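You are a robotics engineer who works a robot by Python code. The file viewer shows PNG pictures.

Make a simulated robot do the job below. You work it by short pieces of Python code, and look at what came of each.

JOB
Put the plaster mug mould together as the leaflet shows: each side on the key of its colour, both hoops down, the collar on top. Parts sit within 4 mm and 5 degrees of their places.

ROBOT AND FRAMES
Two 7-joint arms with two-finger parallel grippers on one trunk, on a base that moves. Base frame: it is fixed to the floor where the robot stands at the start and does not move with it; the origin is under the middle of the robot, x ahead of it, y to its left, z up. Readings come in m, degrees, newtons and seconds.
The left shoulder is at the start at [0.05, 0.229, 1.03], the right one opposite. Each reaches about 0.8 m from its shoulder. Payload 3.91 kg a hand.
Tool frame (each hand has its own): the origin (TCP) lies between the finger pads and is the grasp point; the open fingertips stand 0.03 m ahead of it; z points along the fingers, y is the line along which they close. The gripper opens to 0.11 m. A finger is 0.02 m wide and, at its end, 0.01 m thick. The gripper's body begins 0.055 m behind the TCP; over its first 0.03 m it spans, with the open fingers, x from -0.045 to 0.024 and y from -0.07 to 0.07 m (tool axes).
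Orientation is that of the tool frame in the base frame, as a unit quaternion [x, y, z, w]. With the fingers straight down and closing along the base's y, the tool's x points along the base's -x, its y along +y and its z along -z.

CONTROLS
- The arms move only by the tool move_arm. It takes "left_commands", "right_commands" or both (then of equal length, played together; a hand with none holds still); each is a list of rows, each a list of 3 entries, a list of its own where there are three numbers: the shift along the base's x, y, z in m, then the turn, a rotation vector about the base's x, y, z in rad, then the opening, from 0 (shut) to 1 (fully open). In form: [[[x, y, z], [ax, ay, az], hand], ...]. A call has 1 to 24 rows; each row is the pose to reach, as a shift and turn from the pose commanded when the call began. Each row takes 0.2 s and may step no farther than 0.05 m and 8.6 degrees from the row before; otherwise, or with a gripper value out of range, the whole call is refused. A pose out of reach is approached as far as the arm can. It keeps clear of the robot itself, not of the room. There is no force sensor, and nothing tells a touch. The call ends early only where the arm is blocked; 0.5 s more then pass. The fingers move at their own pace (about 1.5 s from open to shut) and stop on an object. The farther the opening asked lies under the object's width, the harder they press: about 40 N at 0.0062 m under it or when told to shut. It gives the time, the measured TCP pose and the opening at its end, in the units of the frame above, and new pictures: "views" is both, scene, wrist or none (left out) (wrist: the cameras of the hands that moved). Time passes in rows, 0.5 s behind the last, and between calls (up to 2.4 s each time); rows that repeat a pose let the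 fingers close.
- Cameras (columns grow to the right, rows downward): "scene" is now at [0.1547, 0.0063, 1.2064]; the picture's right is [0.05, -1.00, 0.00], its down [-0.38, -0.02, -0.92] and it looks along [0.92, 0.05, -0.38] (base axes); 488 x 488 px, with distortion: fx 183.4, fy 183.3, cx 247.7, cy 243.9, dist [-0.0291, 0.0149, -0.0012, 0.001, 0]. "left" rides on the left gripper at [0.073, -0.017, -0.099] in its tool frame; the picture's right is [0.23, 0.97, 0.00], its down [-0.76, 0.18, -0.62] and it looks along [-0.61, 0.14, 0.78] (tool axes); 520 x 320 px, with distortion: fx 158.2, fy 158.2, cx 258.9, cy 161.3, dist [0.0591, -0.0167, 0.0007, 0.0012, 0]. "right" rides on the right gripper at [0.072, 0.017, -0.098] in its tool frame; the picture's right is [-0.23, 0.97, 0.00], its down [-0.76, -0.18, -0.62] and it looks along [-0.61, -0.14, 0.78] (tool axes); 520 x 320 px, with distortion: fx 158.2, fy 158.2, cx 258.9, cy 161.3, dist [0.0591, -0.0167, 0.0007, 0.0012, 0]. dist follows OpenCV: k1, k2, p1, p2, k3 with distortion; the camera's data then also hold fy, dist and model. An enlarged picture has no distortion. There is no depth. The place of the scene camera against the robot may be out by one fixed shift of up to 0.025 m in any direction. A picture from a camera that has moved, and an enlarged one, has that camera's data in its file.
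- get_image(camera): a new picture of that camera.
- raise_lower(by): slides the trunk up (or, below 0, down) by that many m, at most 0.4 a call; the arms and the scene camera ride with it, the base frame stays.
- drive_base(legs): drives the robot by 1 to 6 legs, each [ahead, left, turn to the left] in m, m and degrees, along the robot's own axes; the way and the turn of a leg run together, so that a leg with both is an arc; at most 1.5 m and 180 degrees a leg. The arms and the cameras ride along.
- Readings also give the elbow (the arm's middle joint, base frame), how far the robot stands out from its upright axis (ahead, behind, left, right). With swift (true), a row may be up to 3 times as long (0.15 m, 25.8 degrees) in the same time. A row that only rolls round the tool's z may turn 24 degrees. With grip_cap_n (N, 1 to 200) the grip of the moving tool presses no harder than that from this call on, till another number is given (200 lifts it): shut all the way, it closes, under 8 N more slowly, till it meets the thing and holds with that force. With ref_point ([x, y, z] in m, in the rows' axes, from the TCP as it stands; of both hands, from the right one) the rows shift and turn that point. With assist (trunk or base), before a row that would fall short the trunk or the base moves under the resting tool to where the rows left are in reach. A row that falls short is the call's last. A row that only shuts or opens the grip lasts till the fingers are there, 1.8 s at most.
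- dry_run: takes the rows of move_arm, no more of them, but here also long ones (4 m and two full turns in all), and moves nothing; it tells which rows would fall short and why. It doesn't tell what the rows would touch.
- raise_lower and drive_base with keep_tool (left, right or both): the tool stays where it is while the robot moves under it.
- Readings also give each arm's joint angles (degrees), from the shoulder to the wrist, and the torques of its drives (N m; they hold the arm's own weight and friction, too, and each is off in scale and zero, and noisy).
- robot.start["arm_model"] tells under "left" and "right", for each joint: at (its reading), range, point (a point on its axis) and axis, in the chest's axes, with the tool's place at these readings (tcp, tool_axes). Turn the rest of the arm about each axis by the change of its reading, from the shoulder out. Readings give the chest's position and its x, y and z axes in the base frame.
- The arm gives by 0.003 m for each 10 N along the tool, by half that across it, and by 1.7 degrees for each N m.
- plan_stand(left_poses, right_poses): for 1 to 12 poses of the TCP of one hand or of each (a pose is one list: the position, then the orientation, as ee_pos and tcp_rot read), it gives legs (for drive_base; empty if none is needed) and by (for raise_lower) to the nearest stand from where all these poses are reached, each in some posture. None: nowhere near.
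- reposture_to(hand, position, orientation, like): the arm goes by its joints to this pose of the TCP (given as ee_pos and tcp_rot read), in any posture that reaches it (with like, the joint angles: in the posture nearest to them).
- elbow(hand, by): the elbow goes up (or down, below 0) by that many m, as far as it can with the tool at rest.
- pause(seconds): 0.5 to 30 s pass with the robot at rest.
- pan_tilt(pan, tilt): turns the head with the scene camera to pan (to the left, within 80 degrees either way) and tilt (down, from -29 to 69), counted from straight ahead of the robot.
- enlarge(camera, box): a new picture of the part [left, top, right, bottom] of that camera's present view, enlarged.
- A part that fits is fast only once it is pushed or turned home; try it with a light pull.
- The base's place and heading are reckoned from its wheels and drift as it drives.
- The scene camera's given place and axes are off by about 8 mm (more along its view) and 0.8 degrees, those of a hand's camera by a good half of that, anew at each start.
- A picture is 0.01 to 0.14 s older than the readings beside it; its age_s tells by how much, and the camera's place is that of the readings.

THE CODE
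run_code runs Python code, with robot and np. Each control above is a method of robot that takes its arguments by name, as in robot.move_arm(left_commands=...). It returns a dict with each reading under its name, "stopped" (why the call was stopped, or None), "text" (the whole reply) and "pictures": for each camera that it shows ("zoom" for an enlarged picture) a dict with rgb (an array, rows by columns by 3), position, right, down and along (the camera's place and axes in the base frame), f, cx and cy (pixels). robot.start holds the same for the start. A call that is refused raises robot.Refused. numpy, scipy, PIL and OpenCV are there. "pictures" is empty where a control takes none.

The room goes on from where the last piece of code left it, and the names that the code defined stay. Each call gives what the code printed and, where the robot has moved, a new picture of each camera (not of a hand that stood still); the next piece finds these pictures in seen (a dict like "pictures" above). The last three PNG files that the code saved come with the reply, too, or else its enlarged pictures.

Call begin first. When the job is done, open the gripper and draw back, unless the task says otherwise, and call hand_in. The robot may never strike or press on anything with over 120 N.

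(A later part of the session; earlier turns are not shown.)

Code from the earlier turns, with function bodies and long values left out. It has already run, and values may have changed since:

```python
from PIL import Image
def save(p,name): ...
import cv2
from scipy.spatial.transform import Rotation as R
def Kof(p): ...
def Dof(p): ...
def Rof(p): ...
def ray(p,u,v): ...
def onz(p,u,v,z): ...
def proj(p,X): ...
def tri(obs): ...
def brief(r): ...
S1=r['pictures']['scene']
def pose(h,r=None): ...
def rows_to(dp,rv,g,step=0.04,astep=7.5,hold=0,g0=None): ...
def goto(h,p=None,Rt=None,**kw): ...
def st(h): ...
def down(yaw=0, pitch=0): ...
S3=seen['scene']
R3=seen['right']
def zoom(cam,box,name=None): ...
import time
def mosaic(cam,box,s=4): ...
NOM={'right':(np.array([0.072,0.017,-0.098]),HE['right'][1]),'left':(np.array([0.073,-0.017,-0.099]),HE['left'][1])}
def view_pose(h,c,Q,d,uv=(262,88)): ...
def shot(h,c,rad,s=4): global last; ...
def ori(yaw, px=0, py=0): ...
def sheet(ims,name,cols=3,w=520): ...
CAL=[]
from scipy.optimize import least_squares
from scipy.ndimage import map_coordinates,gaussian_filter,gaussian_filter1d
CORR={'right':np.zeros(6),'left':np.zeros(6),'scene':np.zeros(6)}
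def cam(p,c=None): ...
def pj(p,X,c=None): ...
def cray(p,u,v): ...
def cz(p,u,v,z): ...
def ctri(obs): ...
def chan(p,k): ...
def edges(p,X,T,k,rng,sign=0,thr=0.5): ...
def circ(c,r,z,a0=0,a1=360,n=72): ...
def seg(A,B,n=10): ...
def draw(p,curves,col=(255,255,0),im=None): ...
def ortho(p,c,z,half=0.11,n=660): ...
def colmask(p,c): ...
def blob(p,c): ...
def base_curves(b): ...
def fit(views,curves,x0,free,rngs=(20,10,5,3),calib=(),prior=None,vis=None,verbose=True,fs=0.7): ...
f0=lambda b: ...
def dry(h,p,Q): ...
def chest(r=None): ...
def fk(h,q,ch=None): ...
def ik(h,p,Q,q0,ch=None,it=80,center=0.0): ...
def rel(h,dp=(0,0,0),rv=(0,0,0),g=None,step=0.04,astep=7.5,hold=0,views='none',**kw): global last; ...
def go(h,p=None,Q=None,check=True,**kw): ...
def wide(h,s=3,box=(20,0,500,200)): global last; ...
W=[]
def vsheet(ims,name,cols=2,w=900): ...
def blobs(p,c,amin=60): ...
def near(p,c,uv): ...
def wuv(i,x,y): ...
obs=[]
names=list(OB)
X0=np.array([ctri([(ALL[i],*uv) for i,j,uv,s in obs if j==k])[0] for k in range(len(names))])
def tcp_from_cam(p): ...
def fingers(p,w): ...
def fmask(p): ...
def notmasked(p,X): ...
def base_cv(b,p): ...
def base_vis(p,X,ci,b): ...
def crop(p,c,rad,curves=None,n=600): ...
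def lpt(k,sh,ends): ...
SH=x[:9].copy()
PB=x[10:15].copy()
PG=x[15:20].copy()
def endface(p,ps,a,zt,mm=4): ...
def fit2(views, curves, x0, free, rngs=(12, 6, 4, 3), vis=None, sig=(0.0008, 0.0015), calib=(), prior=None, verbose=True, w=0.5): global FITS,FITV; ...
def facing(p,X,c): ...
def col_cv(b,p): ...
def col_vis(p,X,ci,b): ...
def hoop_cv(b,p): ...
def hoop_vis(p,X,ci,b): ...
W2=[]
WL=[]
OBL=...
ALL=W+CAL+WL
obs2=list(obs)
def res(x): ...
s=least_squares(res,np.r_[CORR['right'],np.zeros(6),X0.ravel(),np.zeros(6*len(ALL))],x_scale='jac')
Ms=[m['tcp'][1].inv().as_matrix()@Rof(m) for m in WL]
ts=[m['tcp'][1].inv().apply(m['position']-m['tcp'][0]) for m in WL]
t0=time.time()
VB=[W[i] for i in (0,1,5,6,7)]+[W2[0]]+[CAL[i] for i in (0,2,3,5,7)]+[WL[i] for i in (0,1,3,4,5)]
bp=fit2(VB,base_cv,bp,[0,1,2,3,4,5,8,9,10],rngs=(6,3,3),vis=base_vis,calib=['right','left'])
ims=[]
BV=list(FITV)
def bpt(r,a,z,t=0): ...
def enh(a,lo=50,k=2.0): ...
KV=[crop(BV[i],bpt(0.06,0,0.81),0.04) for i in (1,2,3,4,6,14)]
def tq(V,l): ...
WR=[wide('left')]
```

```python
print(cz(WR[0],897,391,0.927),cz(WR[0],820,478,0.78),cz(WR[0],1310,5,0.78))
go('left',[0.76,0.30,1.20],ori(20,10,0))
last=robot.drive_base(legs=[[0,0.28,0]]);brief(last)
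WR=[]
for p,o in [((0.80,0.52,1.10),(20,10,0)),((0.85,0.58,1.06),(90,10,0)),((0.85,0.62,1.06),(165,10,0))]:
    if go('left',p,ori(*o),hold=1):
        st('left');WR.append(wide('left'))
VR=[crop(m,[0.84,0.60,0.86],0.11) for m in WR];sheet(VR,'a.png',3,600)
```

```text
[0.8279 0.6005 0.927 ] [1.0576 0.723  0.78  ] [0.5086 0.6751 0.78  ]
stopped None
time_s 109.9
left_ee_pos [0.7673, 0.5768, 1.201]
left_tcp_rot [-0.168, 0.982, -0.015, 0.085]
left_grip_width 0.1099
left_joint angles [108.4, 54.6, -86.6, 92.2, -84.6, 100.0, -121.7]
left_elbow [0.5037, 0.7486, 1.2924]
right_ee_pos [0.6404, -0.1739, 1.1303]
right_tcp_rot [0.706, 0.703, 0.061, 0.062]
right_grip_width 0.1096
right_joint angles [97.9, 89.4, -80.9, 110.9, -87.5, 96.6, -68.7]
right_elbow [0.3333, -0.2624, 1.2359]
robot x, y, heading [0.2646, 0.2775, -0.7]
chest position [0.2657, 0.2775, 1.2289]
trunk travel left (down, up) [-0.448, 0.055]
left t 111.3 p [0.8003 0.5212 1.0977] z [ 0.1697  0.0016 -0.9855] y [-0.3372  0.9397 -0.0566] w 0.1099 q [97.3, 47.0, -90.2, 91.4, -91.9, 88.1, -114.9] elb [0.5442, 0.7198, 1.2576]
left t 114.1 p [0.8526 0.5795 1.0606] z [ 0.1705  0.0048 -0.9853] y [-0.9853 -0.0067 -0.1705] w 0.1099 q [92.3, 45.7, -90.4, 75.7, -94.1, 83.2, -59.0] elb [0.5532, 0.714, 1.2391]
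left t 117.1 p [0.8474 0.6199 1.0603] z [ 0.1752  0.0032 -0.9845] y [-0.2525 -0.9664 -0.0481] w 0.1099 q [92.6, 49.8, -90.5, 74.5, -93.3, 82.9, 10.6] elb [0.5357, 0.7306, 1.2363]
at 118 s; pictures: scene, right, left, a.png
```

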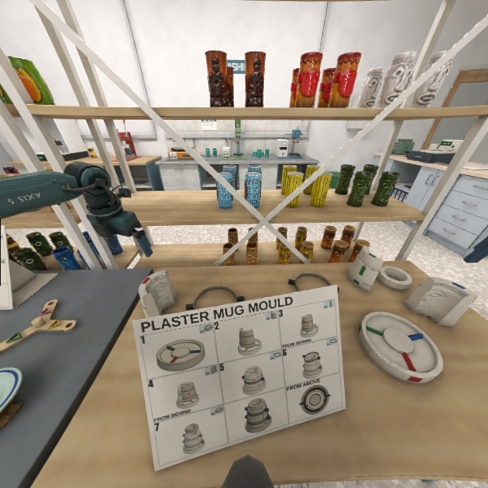

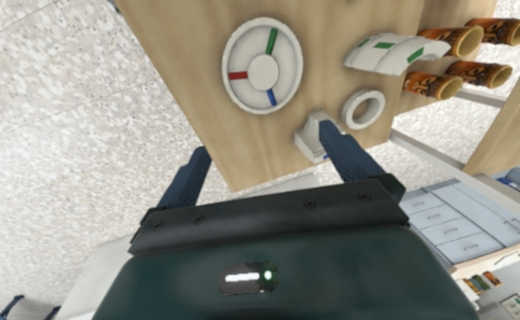

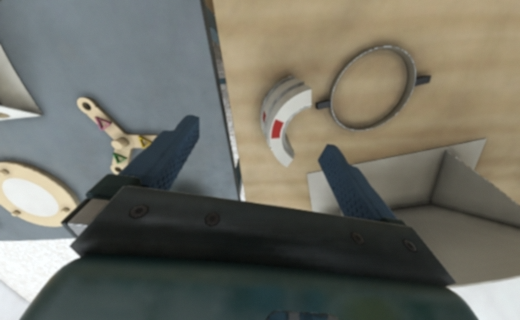

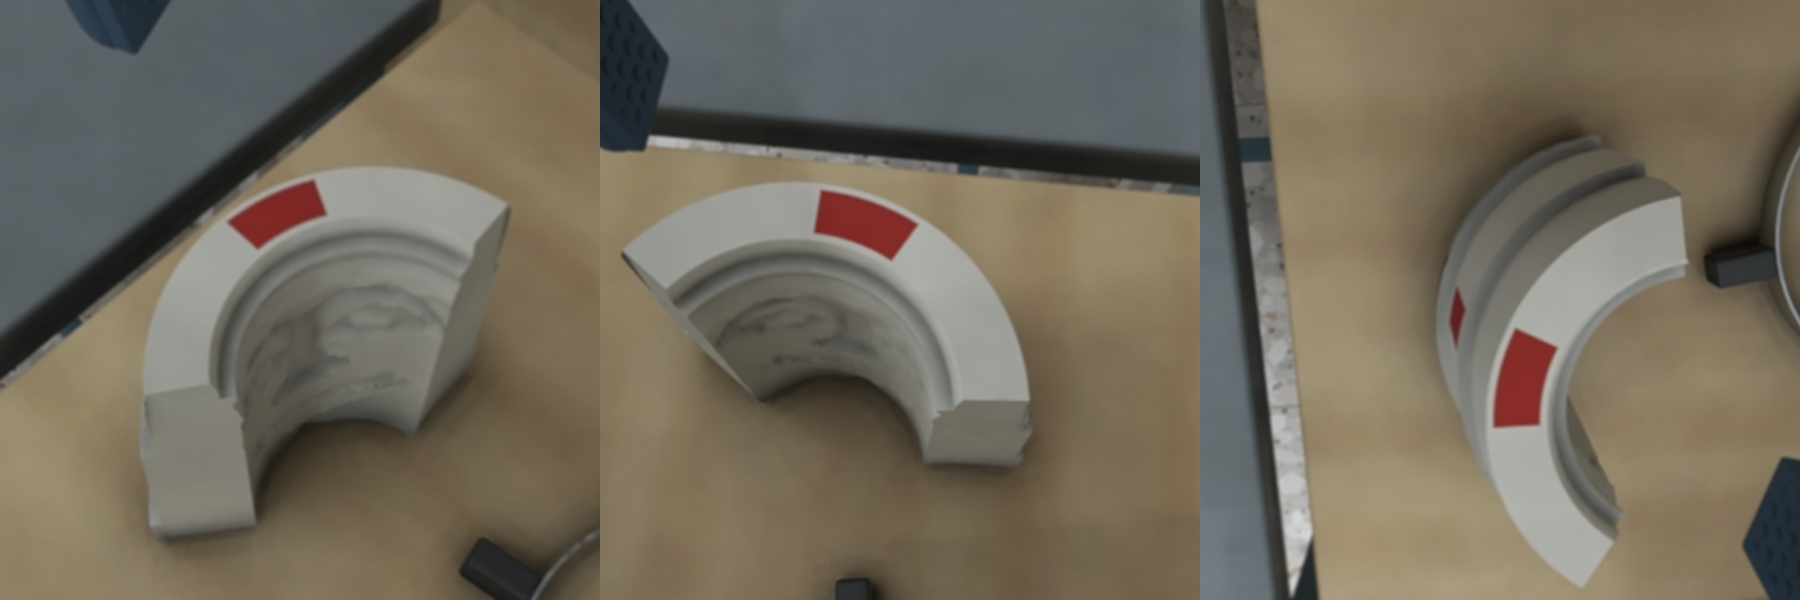

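```python
clR={0:dict(Lto=(145,396),Lti=(211,385),Lbi=(256,525),Lbo=(157,538),Rto=(510,206),Rti=(475,243),Rbi=(414,433),Lpo=(228,221),Lpi=(258,249),Rpo=(315,180),Rpi=(327,214)),
1:dict(Lto=(623,251),Lti=(667,289),Lbi=(762,402),Rto=(1029,401),Rti=(961,401),Rbi=(924,462),Rbo=(1021,465),Lpo=(820,190),Lpi=(814,232),Rpo=(918,224),Rpi=(892,261)),
2:dict(Rto=(1679,197),Rti=(1686,262),Lto=(1583,588),Lti=(1614,541),Rpo=(1516,328),Rpi=(1557,348),Lpo=(1494,428),Lpi=(1540,424))}
def res(x):
    sh=x[:9];ps=x[10:15];D=x[15:].reshape(-1,6);Rz=R.from_euler('z',ps[2],degrees=True);out=[]
    for i,d in clR.items():
        X=np.array([Rz.apply(lpt(k,sh,ps[3:5]))+[ps[0],ps[1],x[9]] for k in d]);out.append(((pj(VR[i],X,D[i])-np.array(list(d.values()))%600)/1.5).ravel())
    return np.concatenate(out+[(D[:,:3]/0.0008).ravel(),(D[:,3:]/0.0015).ravel(),[(x[8]-0.007)*1e3]])
s=least_squares(res,np.r_[SH,0.781,0.82,0.55,80,69,-69,np.zeros(18)],x_scale='jac',loss='soft_l1');print(s.x[:10],s.x[10:15],np.sqrt(np.mean(s.fun**2)),SH)
PR=s.x[10:15].copy();ZR=s.x[9]
```

```text
[ 0.1457  0.0648  0.0468  0.0813  0.0407  0.0618  0.0485 14.1682  0.007
  0.7844] [  0.8184   0.545   77.9669  69.6687 -69.6831] 0.6050956821479331 [ 0.1465  0.0649  0.0462  0.0796  0.0404  0.0624  0.0491 14.0723  0.0069]
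at 118 s; pictures: none, as the robot has not moved
```

```python
HS=0.146
ENDS={'r':(69.6,-69.6),'b':(69.6,-39.6),'g':(39.6,-69.6)}
def Rout(z): return np.interp(z,[0,0.0265,0.027,0.1015,0.102,HS],[0.0803,0.0803,0.0765,0.073,0.0695,0.0649])
def Rin(z): return np.interp(z,[0,0.137,0.138,HS],[0.0405,0.0405,0.0455,0.0466])
def pol(r,a,z):
    r,a,z=np.broadcast_arrays(np.array(r,float),np.radians(a),np.array(z,float));return np.stack([r*np.cos(a),r*np.sin(a),z],-1)
def side_local(c):
    aL,aR=ENDS[c];C=[]
    def arc(r,z,a0,a1,n): C.append(circ((0,0),r,z,a0,a1,n))
    arc(0.0649,HS,aR+3,aL-3,30);arc(0.0466,HS,aR+3,aL-3,24)
    arc(0.0803,0,aR+3,aL-3,30);arc(0.0405,0,aR+4,aL-4,16)
    for a in (aL,aR):
        C.append(seg(pol(0.049,a,HS),pol(0.063,a,HS),6));C.append(seg(pol(0.044,a,0),pol(0.076,a,0),8))
        for z0,z1,n in ((0.004,0.023,5),(0.032,0.097,14),(0.106,0.142,9)): C.append(seg(pol(Rout(z0),a,z0),pol(Rout(z1),a,z1),n))
        C.append(seg(pol(0.0405,a,0.003),pol(0.0405,a,0.04),8))
    out=[(X,T,'any',0) for X,T in C];C=[]
    arc(0.062,HS,-12,12,10);arc(0.0487,HS,-12,12,10)
    for a in (-14.1,14.1): C.append(seg(pol(0.0505,a,HS),pol(0.0605,a,HS),7))
    return out+[(X,T,'sat',0) for X,T in C]
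SL={c:side_local(c) for c in 'rgb'}
def inside_side(c,Y,m=0.0006):
    r=np.hypot(Y[...,0],Y[...,1]);a=np.degrees(np.arctan2(Y[...,1],Y[...,0]));z=Y[...,2]
    return (z>m)&(z<HS-m)&(r>Rin(z)+m)&(r<Rout(z)-m)&(a<ENDS[c][0]-0.6)&(a>ENDS[c][1]+0.6)
def T6(x):   # x,y,z,yaw(rad),tiltx,tilty
    return np.array(x[:3]),(R.from_rotvec([x[4],x[5],0])*R.from_euler('z',x[3])).as_matrix()
def x6(t,M):
    z=M[:,2];ax=np.cross([0,0,1.],z);n=np.linalg.norm(ax);rv=ax/n*np.arctan2(n,z[2]) if n>1e-9 else np.zeros(3)
    M2=R.from_rotvec(rv).as_matrix().T@M;return np.r_[t,np.arctan2(M2[1,0],M2[0,0]),rv[:2]]
def s6(x): return 'xyz %s yaw %.1f tilt %s'%(np.round(x[:3],4),np.degrees(x[3]),np.degrees(x[4:6]).round(1))
def side_cv(c):
    def f(x,p=None):
        t,M=T6(x);return [(X@M.T+t,T@M.T,k,s_) for X,T,k,s_ in SL[c]]
    return f
OCC=[]   # functions(points)->bool of other solids
def occluded(p,X,fs):
    o,_=cam(p);v=o-X;v/=np.linalg.norm(v,axis=1)[:,None];Y=X[:,None]+v[:,None]*np.arange(0.002,0.22,0.002)[None,:,None]
    hit=np.zeros(len(X),bool)
    for f in fs: hit|=f(Y).any(1)
    return hit
def side_solid(c,x):
    t,M=T6(x);return lambda Y:inside_side(c,(Y-t)@M)
def side_vis(c):
    return lambda p,X,ci,x: notmasked(p,X)&~occluded(p,X,[side_solid(c,x)]+OCC)
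def fmask(p):
    a=np.asarray(p['rgb']).astype(int);r,g,b=a[...,0],a[...,1],a[...,2]
    m=((b>1.22*r)&(b<1.55*g)&(g>1.1*r)|(a.sum(2)<20)|((a.sum(2)<190)&(g>1.05*r)&(b>1.03*r)&(b<1.55*g))).astype(np.uint8);m=cv2.morphologyEx(m,cv2.MORPH_OPEN,np.ones((5,5),np.uint8))
    return cv2.dilate(m,np.ones((13,13),np.uint8))>0
_edges=edges
def edges(p,X,T,k,rng,sign=0,thr=0.5):
    if k!='any': return _edges(p,X,T,k,rng,sign,thr)
    uv=pj(p,X);t=pj(p,X+T*1e-4)-uv;t/=np.linalg.norm(t,axis=1)[:,None]+1e-12;n=np.stack([t[:,1],-t[:,0]],1)
    s=np.arange(-rng-2,rng+2.01,0.5);g=0
    for kk in ('lum','wood'):
        C=chan(p,kk);prof=0
        for a in (-2,0,2):
            P=uv[:,None]+n[:,None]*s[None,:,None]+a*t[:,None];prof=prof+map_coordinates(C,[P[...,1],P[...,0]],order=1,mode='nearest')/3
        g=g+(gaussian_filter1d(prof,1.5,axis=1,order=1)*2)**2
    g=np.sqrt(g)[:,3:-3];s=s[3:-3];i=(g*np.exp(-0.5*(s/rng)**2))[:,1:-1].argmax(1)+1;j=np.arange(len(X))
    for _ in range(2): i=np.clip(i+(g[j,i+1]>g[j,i])*1-(g[j,i-1]>g[j,i])*1,1,len(s)-2)
    a,b,c=g[j,i-1],g[j,i],g[j,i+1];off=s[i]+0.25*(a-c)/np.minimum(a-2*b+c,-1e-9);H,W_=C.shape
    ok=(b>1.5)&(b>=a)&(b>=c)&(uv[:,0]>rng+4)&(uv[:,1]>rng+4)&(uv[:,0]<W_-rng-4)&(uv[:,1]<H-rng-4)
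    return uv+n*off[:,None],n,ok
def show(views,cv,vis,x,c,rad,name='a.png',n=600,cols=None):
    sheet([crop(m,c,rad,[X[vis(m,X,i,x)] for i,(X,*_) in enumerate(cv(x,m))],n) for m in views],name,cols or min(3,len(views)),n)
def track(c,views,x0,free=range(6),rngs=(10,6,3,3),name='a.png',**kw):
    x=fit2(views,side_cv(c),x0,free,rngs=rngs,vis=side_vis(c),**kw);t,M=T6(x);print(c,s6(x))
    if name: show(FITV,side_cv(c),side_vis(c),x,t+M@pol(0.045,np.mean(ENDS[c]),0.07),0.115,name)
    return x
XR=track('r',WR,[PR[0],PR[1],0.783,np.radians(PR[2]),0,0])
gp=XR[:3]+pol(0.0545,np.degrees(XR[3]),HS-0.009);print(gp)
for yaw in (-12,168):
    print(yaw,ik('left',gp,down(yaw),[92,50,-90,75,-93,83,yaw-155])[:3])
```

```text
res [(0.58, 178), (0.57, 183), (0.59, 150)] max shift mm 0.6
r xyz [0.8181 0.5433 0.7844] yaw 77.9 tilt [-0.6  0.1]
[0.8296 0.5966 0.9214]
-12 (array([  79.7087,   42.5702,  -94.4461,   66.0057,  -92.3662,   76.5134,
       -167.4543]), np.float64(9.668560156770896e-06), np.float64(4.5456993024141354))
168 (array([ 79.7079,  42.5882, -94.4461,  66.0149, -92.3658,  76.5118,
        12.5368]), np.float64(9.657761179998495e-06), np.float64(38.48823040008277))
at 118 s; pictures: a.png
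```

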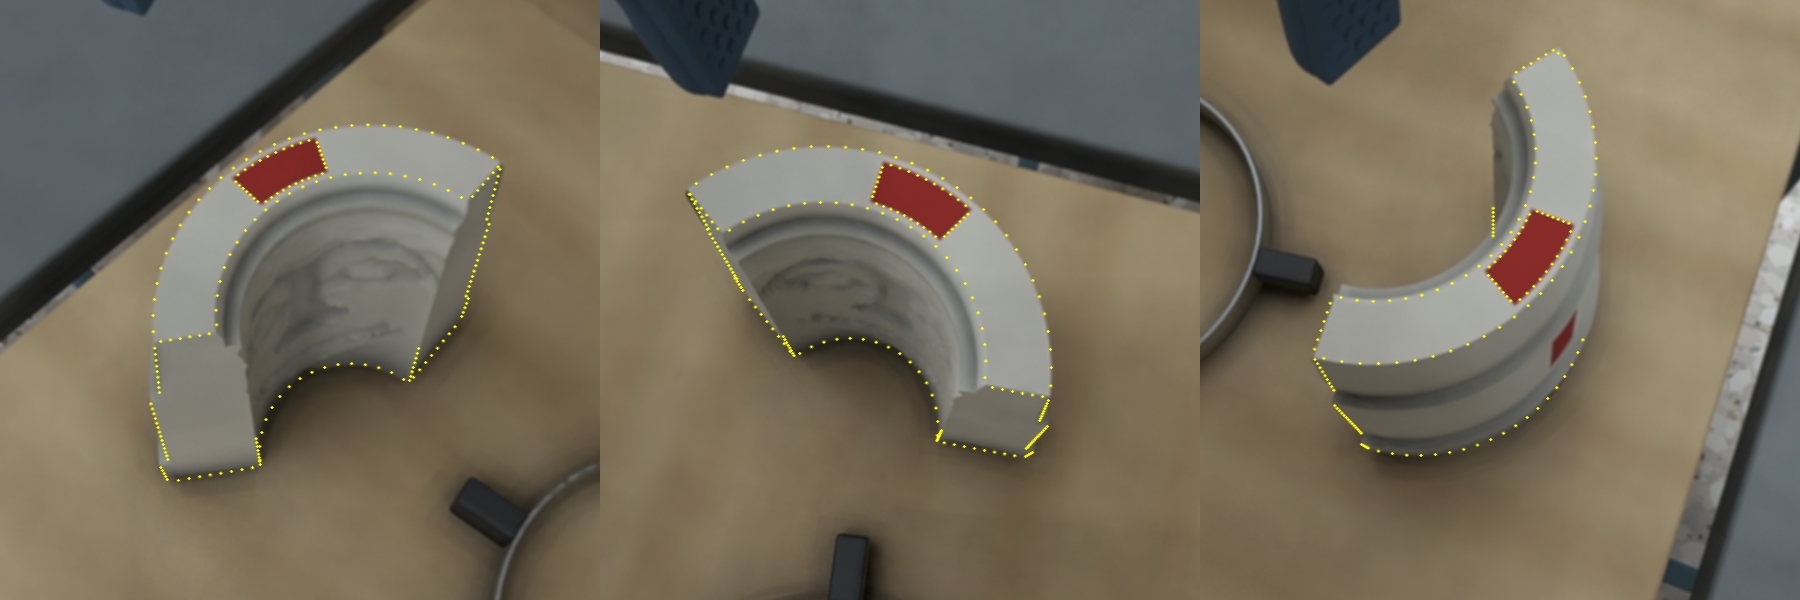

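```python
# shape vector: H,Rto,Rti,Rbo,Rbi,pro,pri,pha,R(z=.1),R(z=.102+),R(z=.027+),endgap
SP=np.array([0.146,0.0649,0.0466,0.0803,0.0405,0.062,0.0487,14.1,0.073,0.0695,0.0765,0.4])
FULL={'r':(70,-70),'b':(70,-40),'g':(40,-70)}
def side_local(c,sp):
    H,Rto,Rti,Rbo,Rbi,pro,pri,pha,R1,R2,R3,gap=sp
    aL,aR=FULL[c][0]-gap,FULL[c][1]+gap;C=[]
    Ro=lambda z:np.interp(z,[0,0.0265,0.027,0.1015,0.102,H],[Rbo,Rbo,R3,R1,R2,Rto])
    def arc(r,z,a0,a1,n): C.append(circ((0,0),r,z,a0,a1,n))
    arc(Rto,H,aR+3,aL-3,30);arc(Rti,H,aR+3,aL-3,24);arc(Rbo,0,aR+3,aL-3,30);arc(Rbi,0,aR+4,aL-4,16)
    for a in (aL,aR):
        C.append(seg(pol(0.049,a,H),pol(0.063,a,H),6));C.append(seg(pol(0.044,a,0),pol(0.076,a,0),8))
        for z0,z1,n in ((0.004,0.023,5),(0.032,0.097,14),(0.106,0.142,9)): C.append(seg(pol(Ro(z0),a,z0),pol(Ro(z1),a,z1),n))
        C.append(seg(pol(Rbi,a,0.003),pol(Rbi,a,0.04),8))
    out=[(X,T,'any',0) for X,T in C];C=[]
    arc(pro,H,-12,12,10);arc(pri,H,-12,12,10)
    for a in (-pha,pha): C.append(seg(pol(0.0505,a,H),pol(0.0605,a,H),7))
    return out+[(X,T,'sat',0) for X,T in C]
for m in W+WL+W2+CAL: m.pop('_fm',None)
def tagged(ms,c): return [dict(m,piece=c) for m in ms]
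for m in W+WL+WR:
    for k in ('lum','wood','sat'): chan(m,k)
VS=tagged(WR,'r')+tagged([W[i] for i in (1,2,3,4,7)]+[WL[i] for i in (2,4)],'b')+tagged([W[i] for i in (3,4,6)]+[WL[i] for i in (2,5)],'g')
def px(x,c): i=12+4*'rbg'.index(c);return np.r_[x[i:i+4],0,0]
_cache={}
def all_cv(x,p):
    c=p['piece'];key=(c,x[:12].tobytes())
    if key not in _cache:_cache[key]=side_local(c,x[:12])
    t,M=T6(px(x,c));return [(X@M.T+t,T@M.T,k,s_) for X,T,k,s_ in _cache[key]]
def all_vis(p,X,ci,x): return notmasked(p,X)&~occluded(p,X,[side_solid(p['piece'],px(x,p['piece']))])
x0=np.r_[SP,XR[:4],PB[0],PB[1],0.782,np.radians(PB[2]),PG[0],PG[1],0.782,np.radians(PG[2])]
t0=time.time();x=fit2(VS,all_cv,x0,range(24),rngs=(5,3),vis=all_vis);print(x[:12],time.time()-t0)
for c in 'rbg':print(c,s6(px(x,c)))
SPn=x[:12].copy();XRn,XB,XG=px(x,'r'),px(x,'b'),px(x,'g')
sheet([crop(m,px(x,m['piece'])[:3]+pol(0.045,np.degrees(px(x,m['piece'])[3]),0.07),0.105,[X[all_vis(m,X,i,x)] for i,(X,*_) in enumerate(all_cv(x,m))]) for m in [FITV[i] for i in (0,3,6,7,11,14)]],'a.png',3,600)
```

```text
res [(0.25, 175), (0.17, 173), (0.37, 147), (0.59, 114), (0.26, 176), (0.35, 138), (0.43, 176), (0.47, 148), (0.49, 177), (0.22, 188), (0.35, 107), (0.34, 112), (0.41, 96), (0.4, 142), (0.46, 123)] max shift mm 0.8
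[ 0.147   0.0658  0.0475  0.0805  0.0405  0.0632  0.0504 13.3919  0.0734
  0.0712  0.0769  0.5057] 41.96388244628906
r xyz [0.8181 0.5435 0.7828] yaw 77.9 tilt [0. 0.]
b xyz [ 0.7852 -0.3221  0.7829] yaw -61.7 tilt [0. 0.]
g xyz [ 0.9894 -0.2463  0.7819] yaw 114.1 tilt [0. 0.]
at 118 s; pictures: a.png
```

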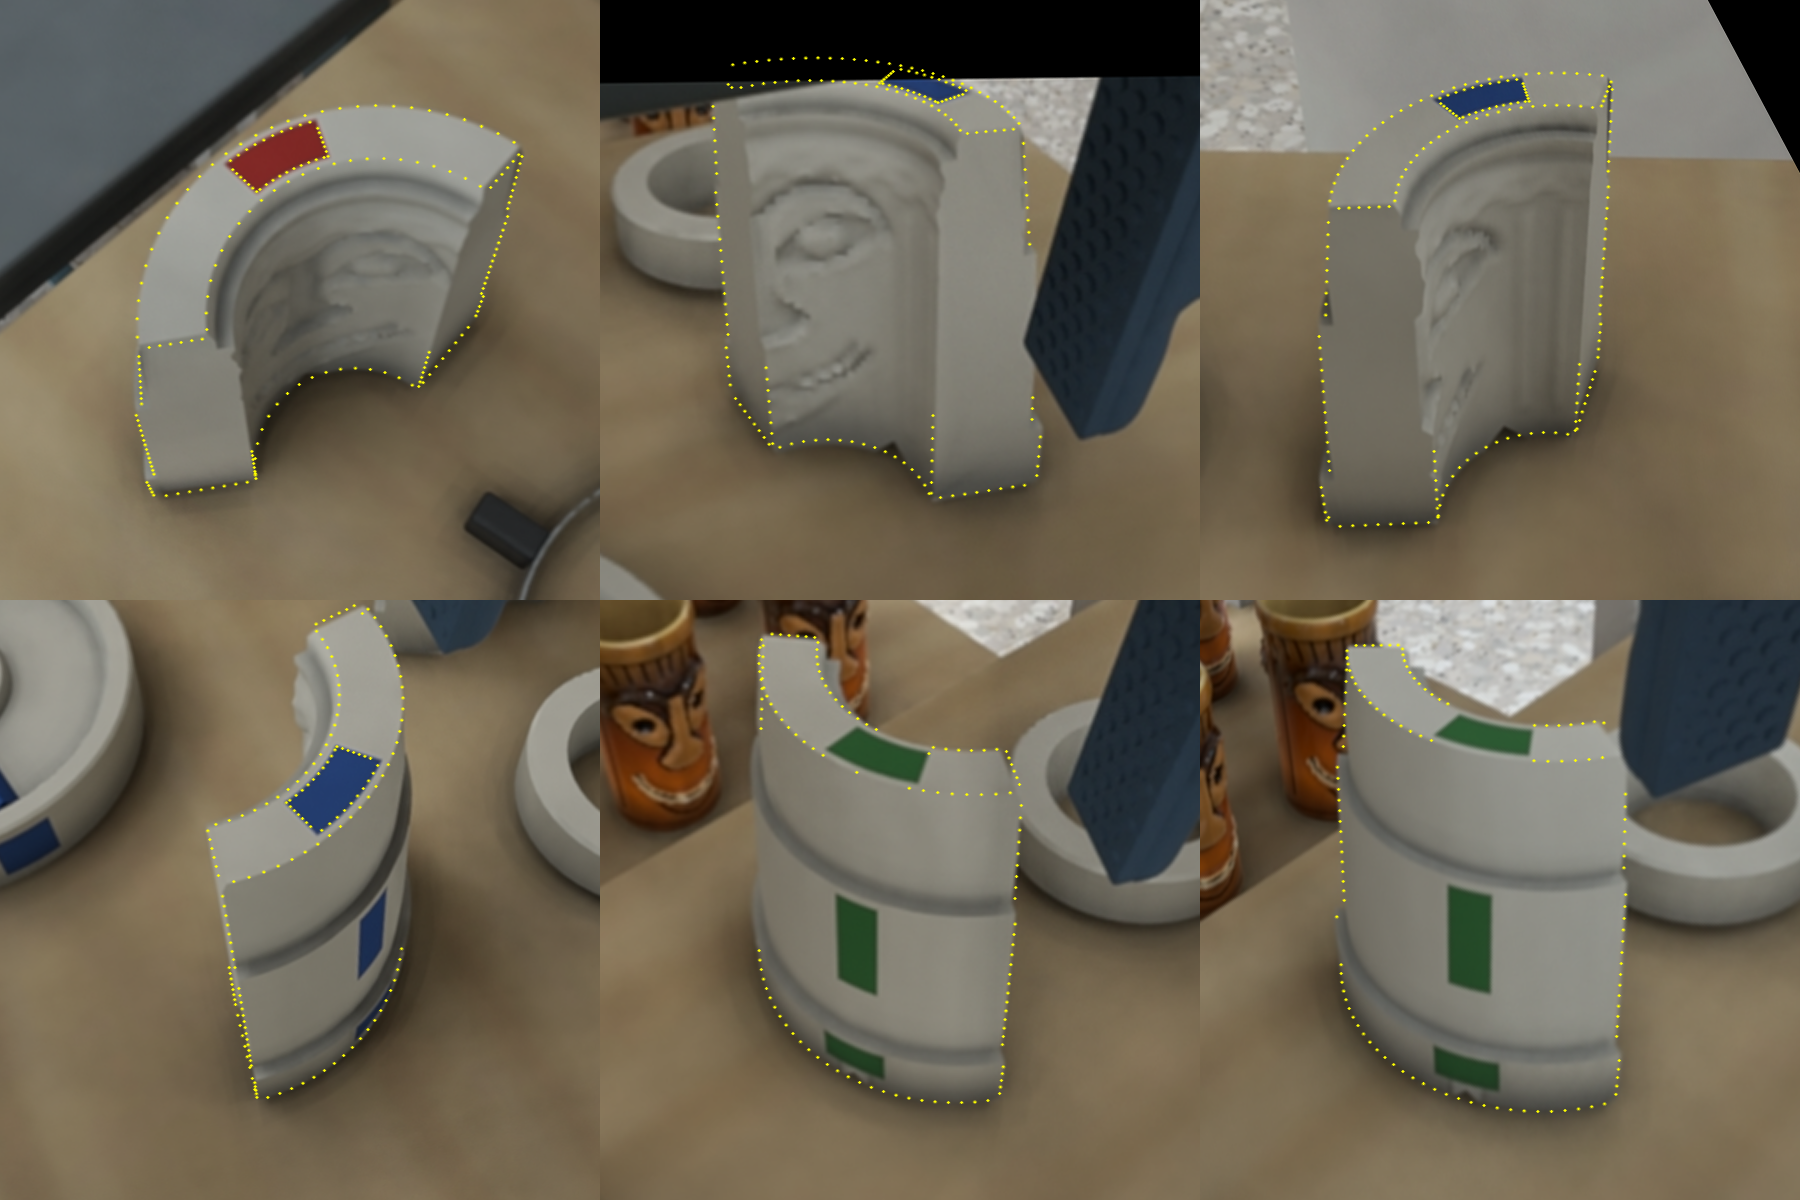

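```python
SP=SPn.copy();SP[9]=0.0702;HS=SP[0];SL={c:side_local(c,SP) for c in 'rgb'};XR=XRn
def Rout(z): return np.interp(z,[0,0.0265,0.027,0.1015,0.102,HS],[0.0805,0.0805,0.0769,0.0734,0.0702,0.0658])
def Rin(z): return np.interp(z,[0,0.138,0.139,HS],[0.0405,0.0405,0.046,0.0475])
def fmask(p):
    a=np.asarray(p['rgb']).astype(int);r,g,b=a[...,0],a[...,1],a[...,2]
    m=((b>1.22*r)&(b<1.55*g)&(g>1.1*r)&(g<1.2*b)|(a.sum(2)<20)|((a.sum(2)<190)&(g>1.03*r)&(b>1.0*r)&(b<1.55*g)&(g<1.2*b))).astype(np.uint8);m=cv2.morphologyEx(m,cv2.MORPH_OPEN,np.ones((5,5),np.uint8))
    return cv2.dilate(m,np.ones((13,13),np.uint8))>0
for m in W+WL+W2+CAL+WR: m.pop('_fm',None)
fp=np.r_[bp[:2],0.81]+pol(0.0545,170.1,0.138)
for ry in (-0.1,-0.2,-0.3):
  for yaw in (80,260):
    q,e,mg,pts=ik('left',fp,down(yaw),[92,30,-90,100,-93,83,yaw-120],ch=(np.array([0.26,ry,1.23]),np.eye(3)),center=0.5);print(ry,yaw,q.round(0),round(e,4),round(mg),pts[3])
gp=XR[:3]+pol(0.0545,np.degrees(XR[3]),HS-0.009)
print(dry('left',gp+[0,0,0.1],down(168))['text'])
```

```text
-0.1 80 [  86.    4. -102.   91.  -95.   78.  -13.] 0.0 27 [0.6194 0.1336 1.2023]
-0.1 260 [  80.    5.  -95.   91. -100.   84.  167.] 0.0 5 [0.6154 0.1379 1.1736]
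-0.2 80 [  85.   23. -102.  106.  -98.   78.  -16.] 0.0 37 [0.6022 0.131  1.2027]
-0.2 260 [  78.   24.  -94.  106. -103.   85.  163.] 0.0 9 [0.5953 0.1353 1.1683]
-0.3 80 [  83.   42.  -99.  114. -101.   80.  -26.] 0.0 30 [0.5527 0.1197 1.195 ]
-0.3 260 [  76.   42.  -92.  114. -104.   84.  153.] 0.0 19 [0.5471 0.1213 1.1724]
every row is in reach
at 118 s; pictures: scene
```

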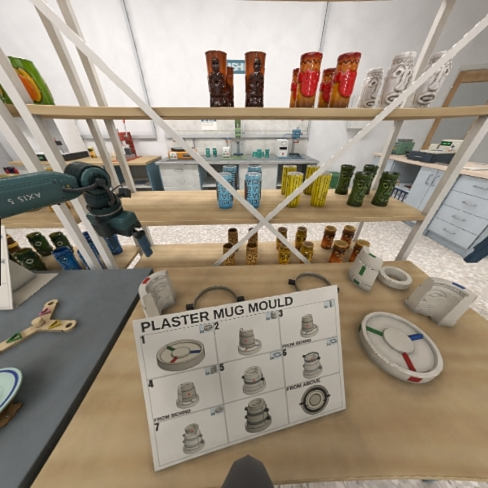

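```python
yaw=np.degrees(XR[3])-90
go('left',gp+[0,0,0.13],down(80),g=0.55);print(go('left',gp+[0,0,0.075],down(yaw),hold=2));st('left')
print(dry('left',gp,down(yaw))['text'])
def snap(h,c,rad=0.11,s=3.5):
    global last
    last=robot.pause(seconds=0.5)
    p=robot.get_image(camera=h)['pictures'][h]
    pts=np.array(c)+rad*np.array([[np.cos(a)*np.cos(e),np.sin(a)*np.cos(e),np.sin(e)] for a in np.linspace(0,6.28,12) for e in (-1.4,-0.7,0,0.7,1.4)])
    Y=(pts-p['position'])@Rof(p);Y[:,2]=np.maximum(Y[:,2],0.02);uv=Y[:,:2]/Y[:,2:]*p['f']+[p['cx'],p['cy']]
    lo,hi=uv.min(0),uv.max(0)
    if h!='scene': hi[1]=min(hi[1],215)
    m=mosaic(h,[*lo,*hi],s);m['last']={k:v for k,v in last.items() if k not in('pictures','text')};m['raw']=p;return m
m=snap('left',gp-[0,0,0.06]);x=track('r',[m],XR,free=[0,1,3]);print(s6(XR))
```

```text
True
left t 123.5 p [0.8277 0.5978 0.9971] z [-0.0024 -0.0038 -1.    ] y [ 0.2128  0.9771 -0.0042] w 0.0603 q [85.3, 45.2, -90.5, 70.6, -91.6, 85.4, -166.2] elb [0.55, 0.7135, 1.2126]
every row is in reach
res [(0.34, 127)] max shift mm 0.1
r xyz [0.8174 0.5437 0.7828] yaw 77.9 tilt [0. 0.]
xyz [0.8181 0.5435 0.7828] yaw 77.9 tilt [0. 0.]
at 124 s; pictures: scene, left, a.png
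```

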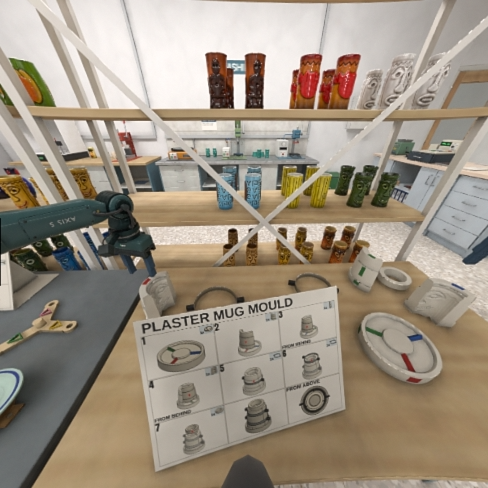

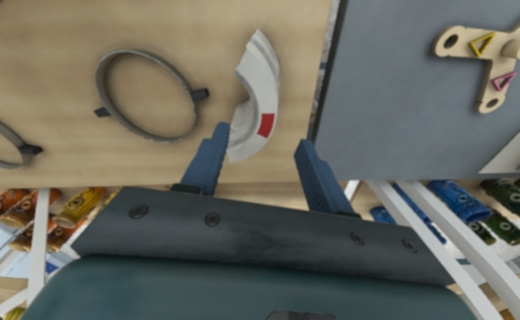

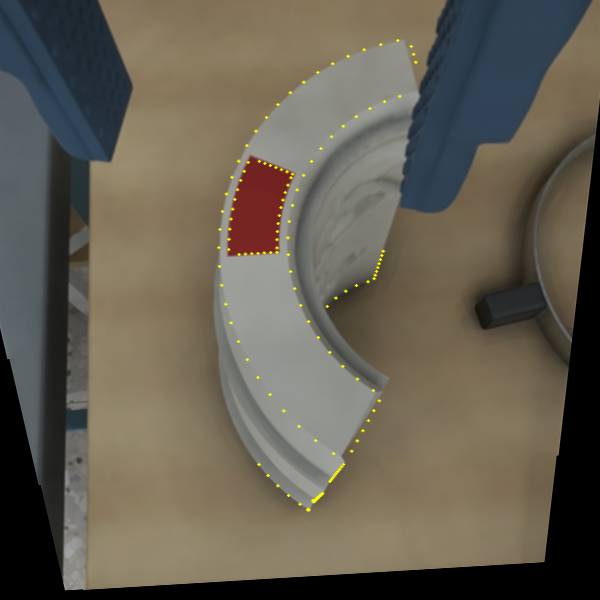

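```python
def cpose(m):
    P,Rm=tcp_from_cam(m);return P,R.from_matrix(Rm)
gp=x[:3]+pol(0.0545,np.degrees(x[3]),HS-0.009);P,Q=cpose(m);print(gp-P,np.degrees((down(np.degrees(x[3])-90)*Q.inv()).as_rotvec()))
d=gp-P
rel('left',[d[0],d[1],0],(down(np.degrees(x[3])-90)*Q.inv()).as_rotvec(),hold=1)
rel('left',[0,0,d[2]],step=0.015,hold=2);st('left');tq0=np.array(last['left_joint torques'])
rel('left',g=0.33,hold=2);st('left')
rel('left',g=0.0,hold=5,grip_cap_n=200);st('left');print(last['left_joint torques'],tq0)
m2=snap('left',gp-[0,0,0.06]);x2=track('r',[m2],x)
```

```text
[ 0.0022  0.001  -0.0761] [ 0.2858 -0.1401  0.1434]
left t 126.2 p [0.8303 0.5975 0.9212] z [ 0.0084  0.0031 -1.    ] y [0.2089 0.9779 0.0048] w 0.0603 q [77.9, 42.5, -92.0, 65.9, -94.5, 76.8, -167.4] elb [0.5538, 0.7004, 1.1814]
left t 127.4 p [0.8302 0.5975 0.9212] z [ 0.0084  0.0031 -1.    ] y [0.2089 0.9779 0.0048] w 0.0364 q [77.9, 42.5, -92.0, 66.0, -94.5, 76.8, -167.4] elb [0.5538, 0.7004, 1.1814]
left t 129.0 p [0.8302 0.5971 0.9212] z [ 0.0084  0.0031 -1.    ] y [0.2089 0.9779 0.0048] w 0.0299 q [77.9, 42.5, -92.0, 66.0, -94.4, 76.8, -167.4] elb [0.5538, 0.7004, 1.1814]
[14.42, 2.74, 6.06, 1.86, -0.52, -0.17, 0.0] [14.35  2.95  6.    2.16 -0.24 -0.24  0.  ]
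res [(0.35, 99)] max shift mm 0.0
r xyz [0.8188 0.5443 0.7823] yaw 77.8 tilt [0.1 0. ]
at 130 s; pictures: scene, left, a.png
```

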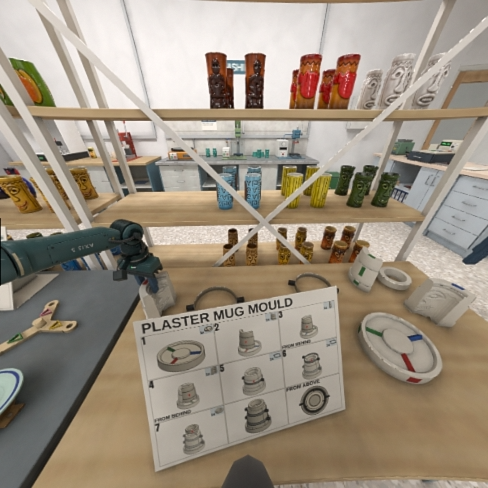

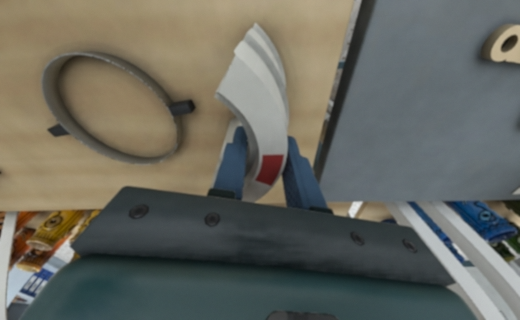

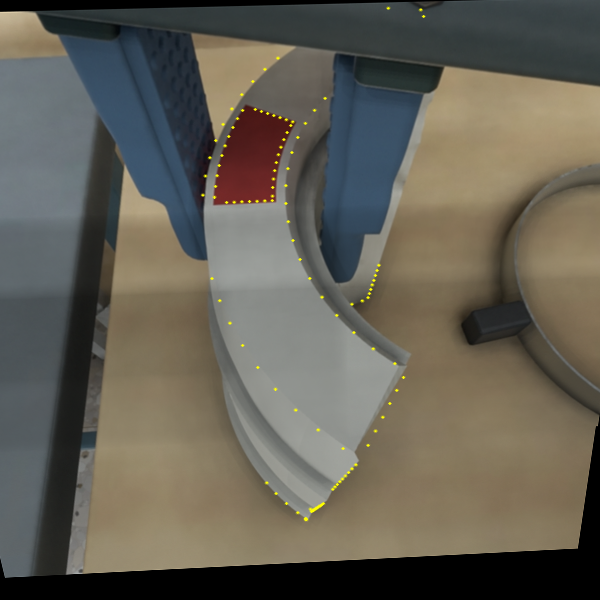

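```python
def inhand(m,x):
    P,Rm=tcp_from_cam(m);t,M=T6(x);return Rm.T@(t-P),Rm.T@M
def held(m,IH):
    P,Rm=tcp_from_cam(m);return x6(P+Rm@IH[0],Rm@IH[1])
def cmp(A,B_): print('in-hand change mm',((B_[0]-A[0])*1000).round(1),'deg',np.degrees(R.from_matrix(B_[1]@A[1].T).as_rotvec()).round(2))
IH0=inhand(m2,x2)
rel('left',[0,0,0.03],step=0.008,hold=2);st('left');print(last['left_joint torques'])
m3=snap('left',gp-[0,0,0.03]);x3=track('r',[m3],held(m3,IH0),rngs=(14,8,4,3));IH=inhand(m3,x3);cmp(IH0,IH)
```

```text
left t 131.4 p [0.832  0.5976 0.9514] z [ 0.002  -0.0002 -1.    ] y [0.2068 0.9784 0.0002] w 0.0299 q [80.7, 43.7, -91.1, 68.0, -93.6, 80.4, -166.8] elb [0.5533, 0.7038, 1.191]
[18.64, 2.16, 9.05, 2.16, -0.18, -0.07, 0.07]
res [(0.37, 95)] max shift mm 0.0
r xyz [0.8175 0.5438 0.8131] yaw 78.1 tilt [-0.   0.2]
in-hand change mm [-0. -0. -0.] deg [-0.   -0.01  0.01]
at 132 s; pictures: scene, left, a.png
```

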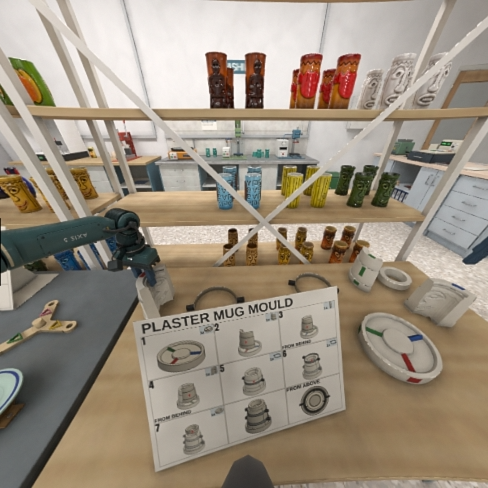

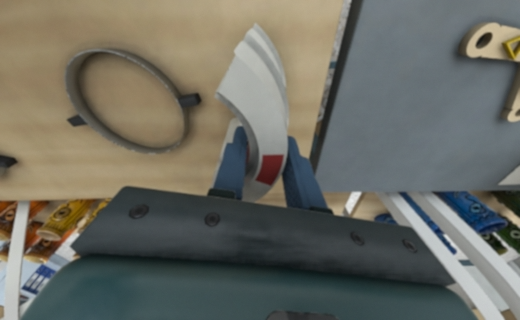

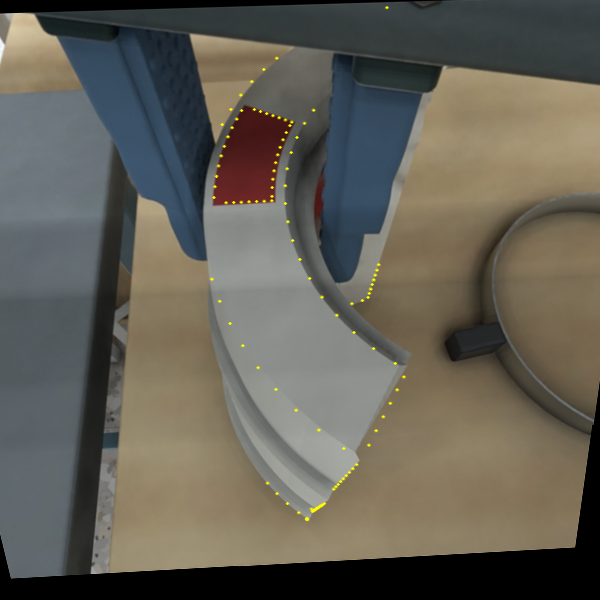

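```python
print('counter foot',onz(R3,0,18,0),onz(R3,160,142,0),onz(S1,411,290,0),'top',tri([(S1,453,240),(S3,488,330)]))
go('left',[0.83,0.59,1.10],step=0.025);go('left',[0.80,0.55,1.22],down(20),step=0.025,astep=5,hold=1);st('left')
m=wide('left');save(m,'a.png')
```

```text
counter foot [ 0.1182 -1.8633  0.    ] [ 1.1703 -1.4161  0.    ] [ 1.3247 -1.5855  0.    ] top (array([ 0.6094, -0.5565,  1.0483]), [0.0593, 0.0593])
left t 135.7 p [0.7985 0.5501 1.2202] z [-0.0014  0.0079 -1.    ] y [-0.3445  0.9388  0.0079] w 0.0299 q [111.9, 40.6, -92.1, 72.5, -77.7, 106.9, -125.9] elb [0.5518, 0.6892, 1.3174]
at 136 s; pictures: scene, left, a.png
```

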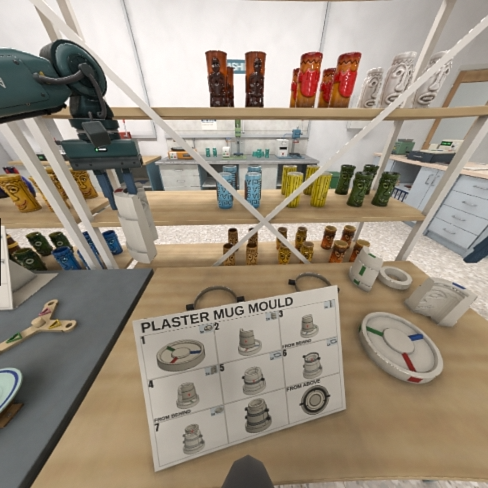

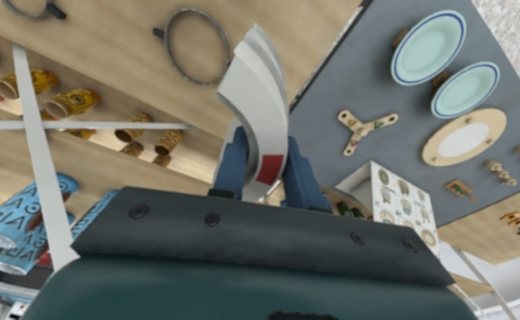

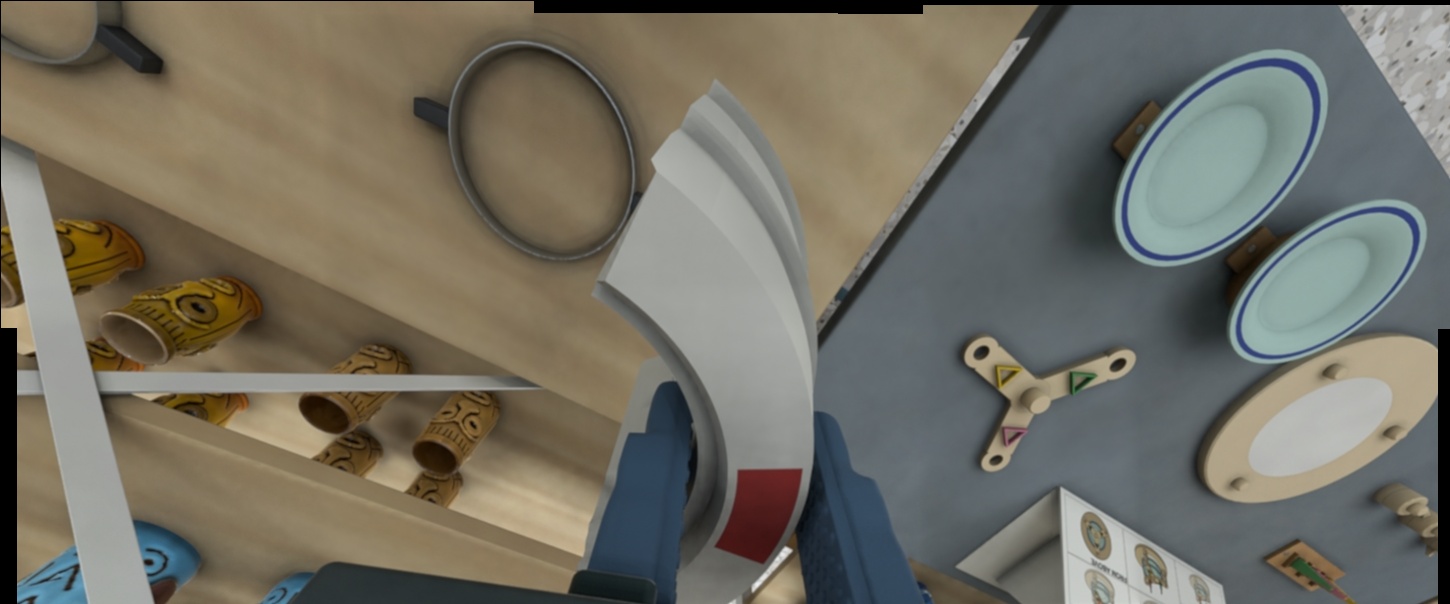

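```python
go('left',[0.75,0.42,1.22],down(80),step=0.025,astep=5,hold=1);st('left')
go('right',[0.62,-0.10,1.13],ori(-150,10,0));st('right')
last=robot.drive_base(legs=[[0.0,-0.45,0]]);brief(last)
```

```text
left t 139.0 p [0.7515 0.4196 1.2189] z [ 0.0013 -0.0015 -1.    ] y [-0.9846  0.1748 -0.0015] w 0.0299 q [116.1, 31.4, -94.9, 84.9, -68.5, 100.5, -45.1] elb [0.5658, 0.6483, 1.3469]
right t 141.2 p [ 0.6194 -0.0985  1.1305] z [ 0.1706  0.0026 -0.9853] y [ 0.4949 -0.8649  0.0834] w 0.1096 q [95.5, 87.0, -77.2, 123.5, -85.3, 96.9, 6.0] elb [0.3469, -0.2614, 1.2348]
stopped None
time_s 145.6
left_ee_pos [0.7455, -0.0292, 1.2195]
left_tcp_rot [-0.639, 0.77, -0.001, 0.0]
left_grip_width 0.0299
left_joint angles [116.1, 31.5, -94.9, 85.1, -68.6, 100.5, -45.1]
left_elbow [0.5624, 0.2002, 1.3462]
right_ee_pos [0.6106, -0.5491, 1.1299]
right_tcp_rot [0.963, 0.255, 0.082, 0.023]
right_grip_width 0.1096
right_joint angles [95.4, 87.1, -77.2, 123.5, -85.4, 97.0, 6.0]
right_elbow [0.3352, -0.7058, 1.2388]
robot x, y, heading [0.2581, -0.1685, -0.9]
chest position [0.2599, -0.1675, 1.2288]
trunk travel left (down, up) [-0.449, 0.054]
at 146 s; pictures: scene, right, left
```

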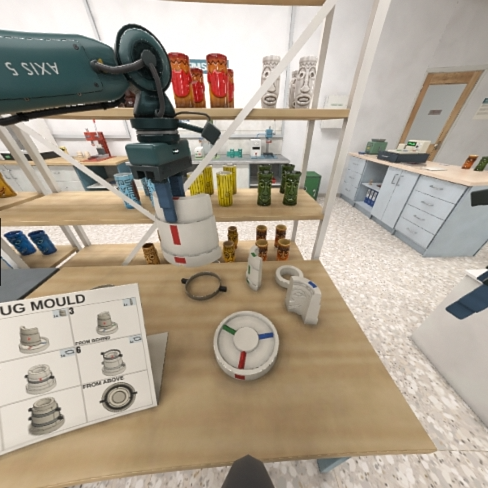

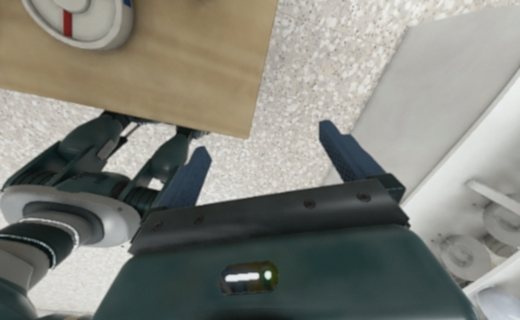

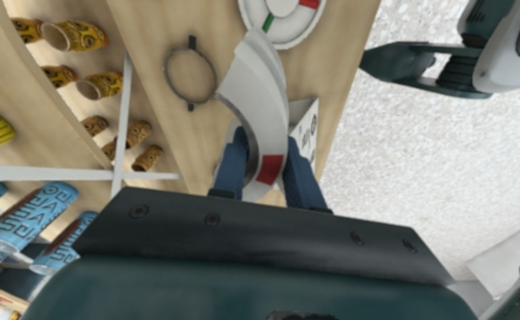

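```python
# base dims: Ro,zo,zbot,Ri,zi,Rfloor,Rboss,zboss,keyhalf
BD=np.array([0.0958,0.0064,-0.0286,0.085,0.009,0.0812,0.037,0.007,0.0074])
def base_local(d):
    out=[(*circ((0,0),d[0],d[1]),'wood',0),(*circ((0,0),d[0],d[2]),'wood',0),(*circ((0,0),d[3],d[4]),'lum',0),(*circ((0,0),d[6],d[7],n=36),'lum',0)]
    for a in (0,110,-110):
        e=pol(1,a,0);t=pol(1,a+90,0)
        for sg in (-1,1): out.append((*seg(e*0.044+t*sg*d[8],e*0.074+t*sg*d[8],12),'sat',0))
    return out
def basecv(x,p=None):
    t,M=T6(x);return [(X@M.T+t,T@M.T,k,s_) for X,T,k,s_ in base_local(x[6:] if len(x)>6 else BD)]
def base_solid(x):
    def f(Y):
        r=np.hypot(Y[...,0]-x[0],Y[...,1]-x[1]);z=Y[...,2]-x[2]
        return ((z<-0.0008)&(z>-0.028)&(r<0.095))|((z<0.008)&(z>-0.002)&(r>0.082+z*0.45)&(r<0.093))|((z<0.006)&(z>-0.002)&(r<0.036))
    return f
def basevis(p,X,ci,x):
    ok=notmasked(p,X)&~occluded(p,X,[base_solid(x)]+OCC);d=facing(p,X,x)
    if ci==0: ok&=d<-0.03
    elif ci==1: ok&=d>0.1
    elif ci==2: ok&=d<-0.0
    elif ci==3: ok&=d>0.1
    else:
        o,_=cam(p);v=o-X;v/=np.linalg.norm(v,axis=1)[:,None];T=X[-1]-X[0];T/=np.linalg.norm(T);n=np.array([-T[1],T[0],0])*(1 if ci%2 else -1)
        ok&=(v@n)>-0.75*v[:,2]
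    return ok
XA0=np.r_[bp[0],bp[1],0.810,bp[2],0,0]
x=fit2([W[i] for i in (1,5,6,7)]+[W2[0],CAL[0],CAL[5]]+[WL[i] for i in (1,3,4,5)],basecv,np.r_[XA0,BD],[0,1,2,3]+list(range(6,15)),rngs=(5,3),vis=basevis);print(s6(x),x[6:]);BD=x[6:].copy();XA0=x[:6].copy()
go('right',[0.63,-0.44,1.08],ori(-230,10,10));go('right',[0.64,-0.40,1.02],ori(-285,10,15),hold=1);st('right')
A1=[snap('right',XA0[:3],0.13),snap('left',XA0[:3],0.13)]
OCC=[side_solid('r',held(A1[1],IH))]
XA=fit2(A1,basecv,XA0,[0,1,2,3],rngs=(25,12,6,3),vis=basevis);print(s6(XA))
show(FITV,basecv,basevis,XA,XA[:3],0.12)
```

```text
res [(0.18, 150), (0.12, 177), (0.28, 149), (0.3, 155), (0.31, 179), (0.29, 207), (0.25, 195), (0.12, 166), (0.26, 144), (0.31, 190), (0.21, 146)] max shift mm 1.1
xyz [ 0.7057 -0.168   0.8096] yaw 170.1 tilt [0. 0.] [ 9.5695e-02  6.5316e-03 -2.7985e-02  8.5407e-02  7.3098e-03 -1.1251e+08
  3.6211e-02  6.3994e-03  7.3078e-03]
right t 150.4 p [ 0.6385 -0.3989  1.022 ] z [ 0.167   0.2587 -0.9514] y [-0.9593  0.2654 -0.0962] w 0.1096 q [79.2, 70.5, -84.3, 127.3, -95.3, 70.7, 160.4] elb [0.4203, -0.6847, 1.2119]
res [(0.24, 170), (0.21, 87)] max shift mm 0.7
xyz [ 0.706  -0.1677  0.81  ] yaw 170.0 tilt [0. 0.]
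at 151 s; pictures: scene, right, a.png
```

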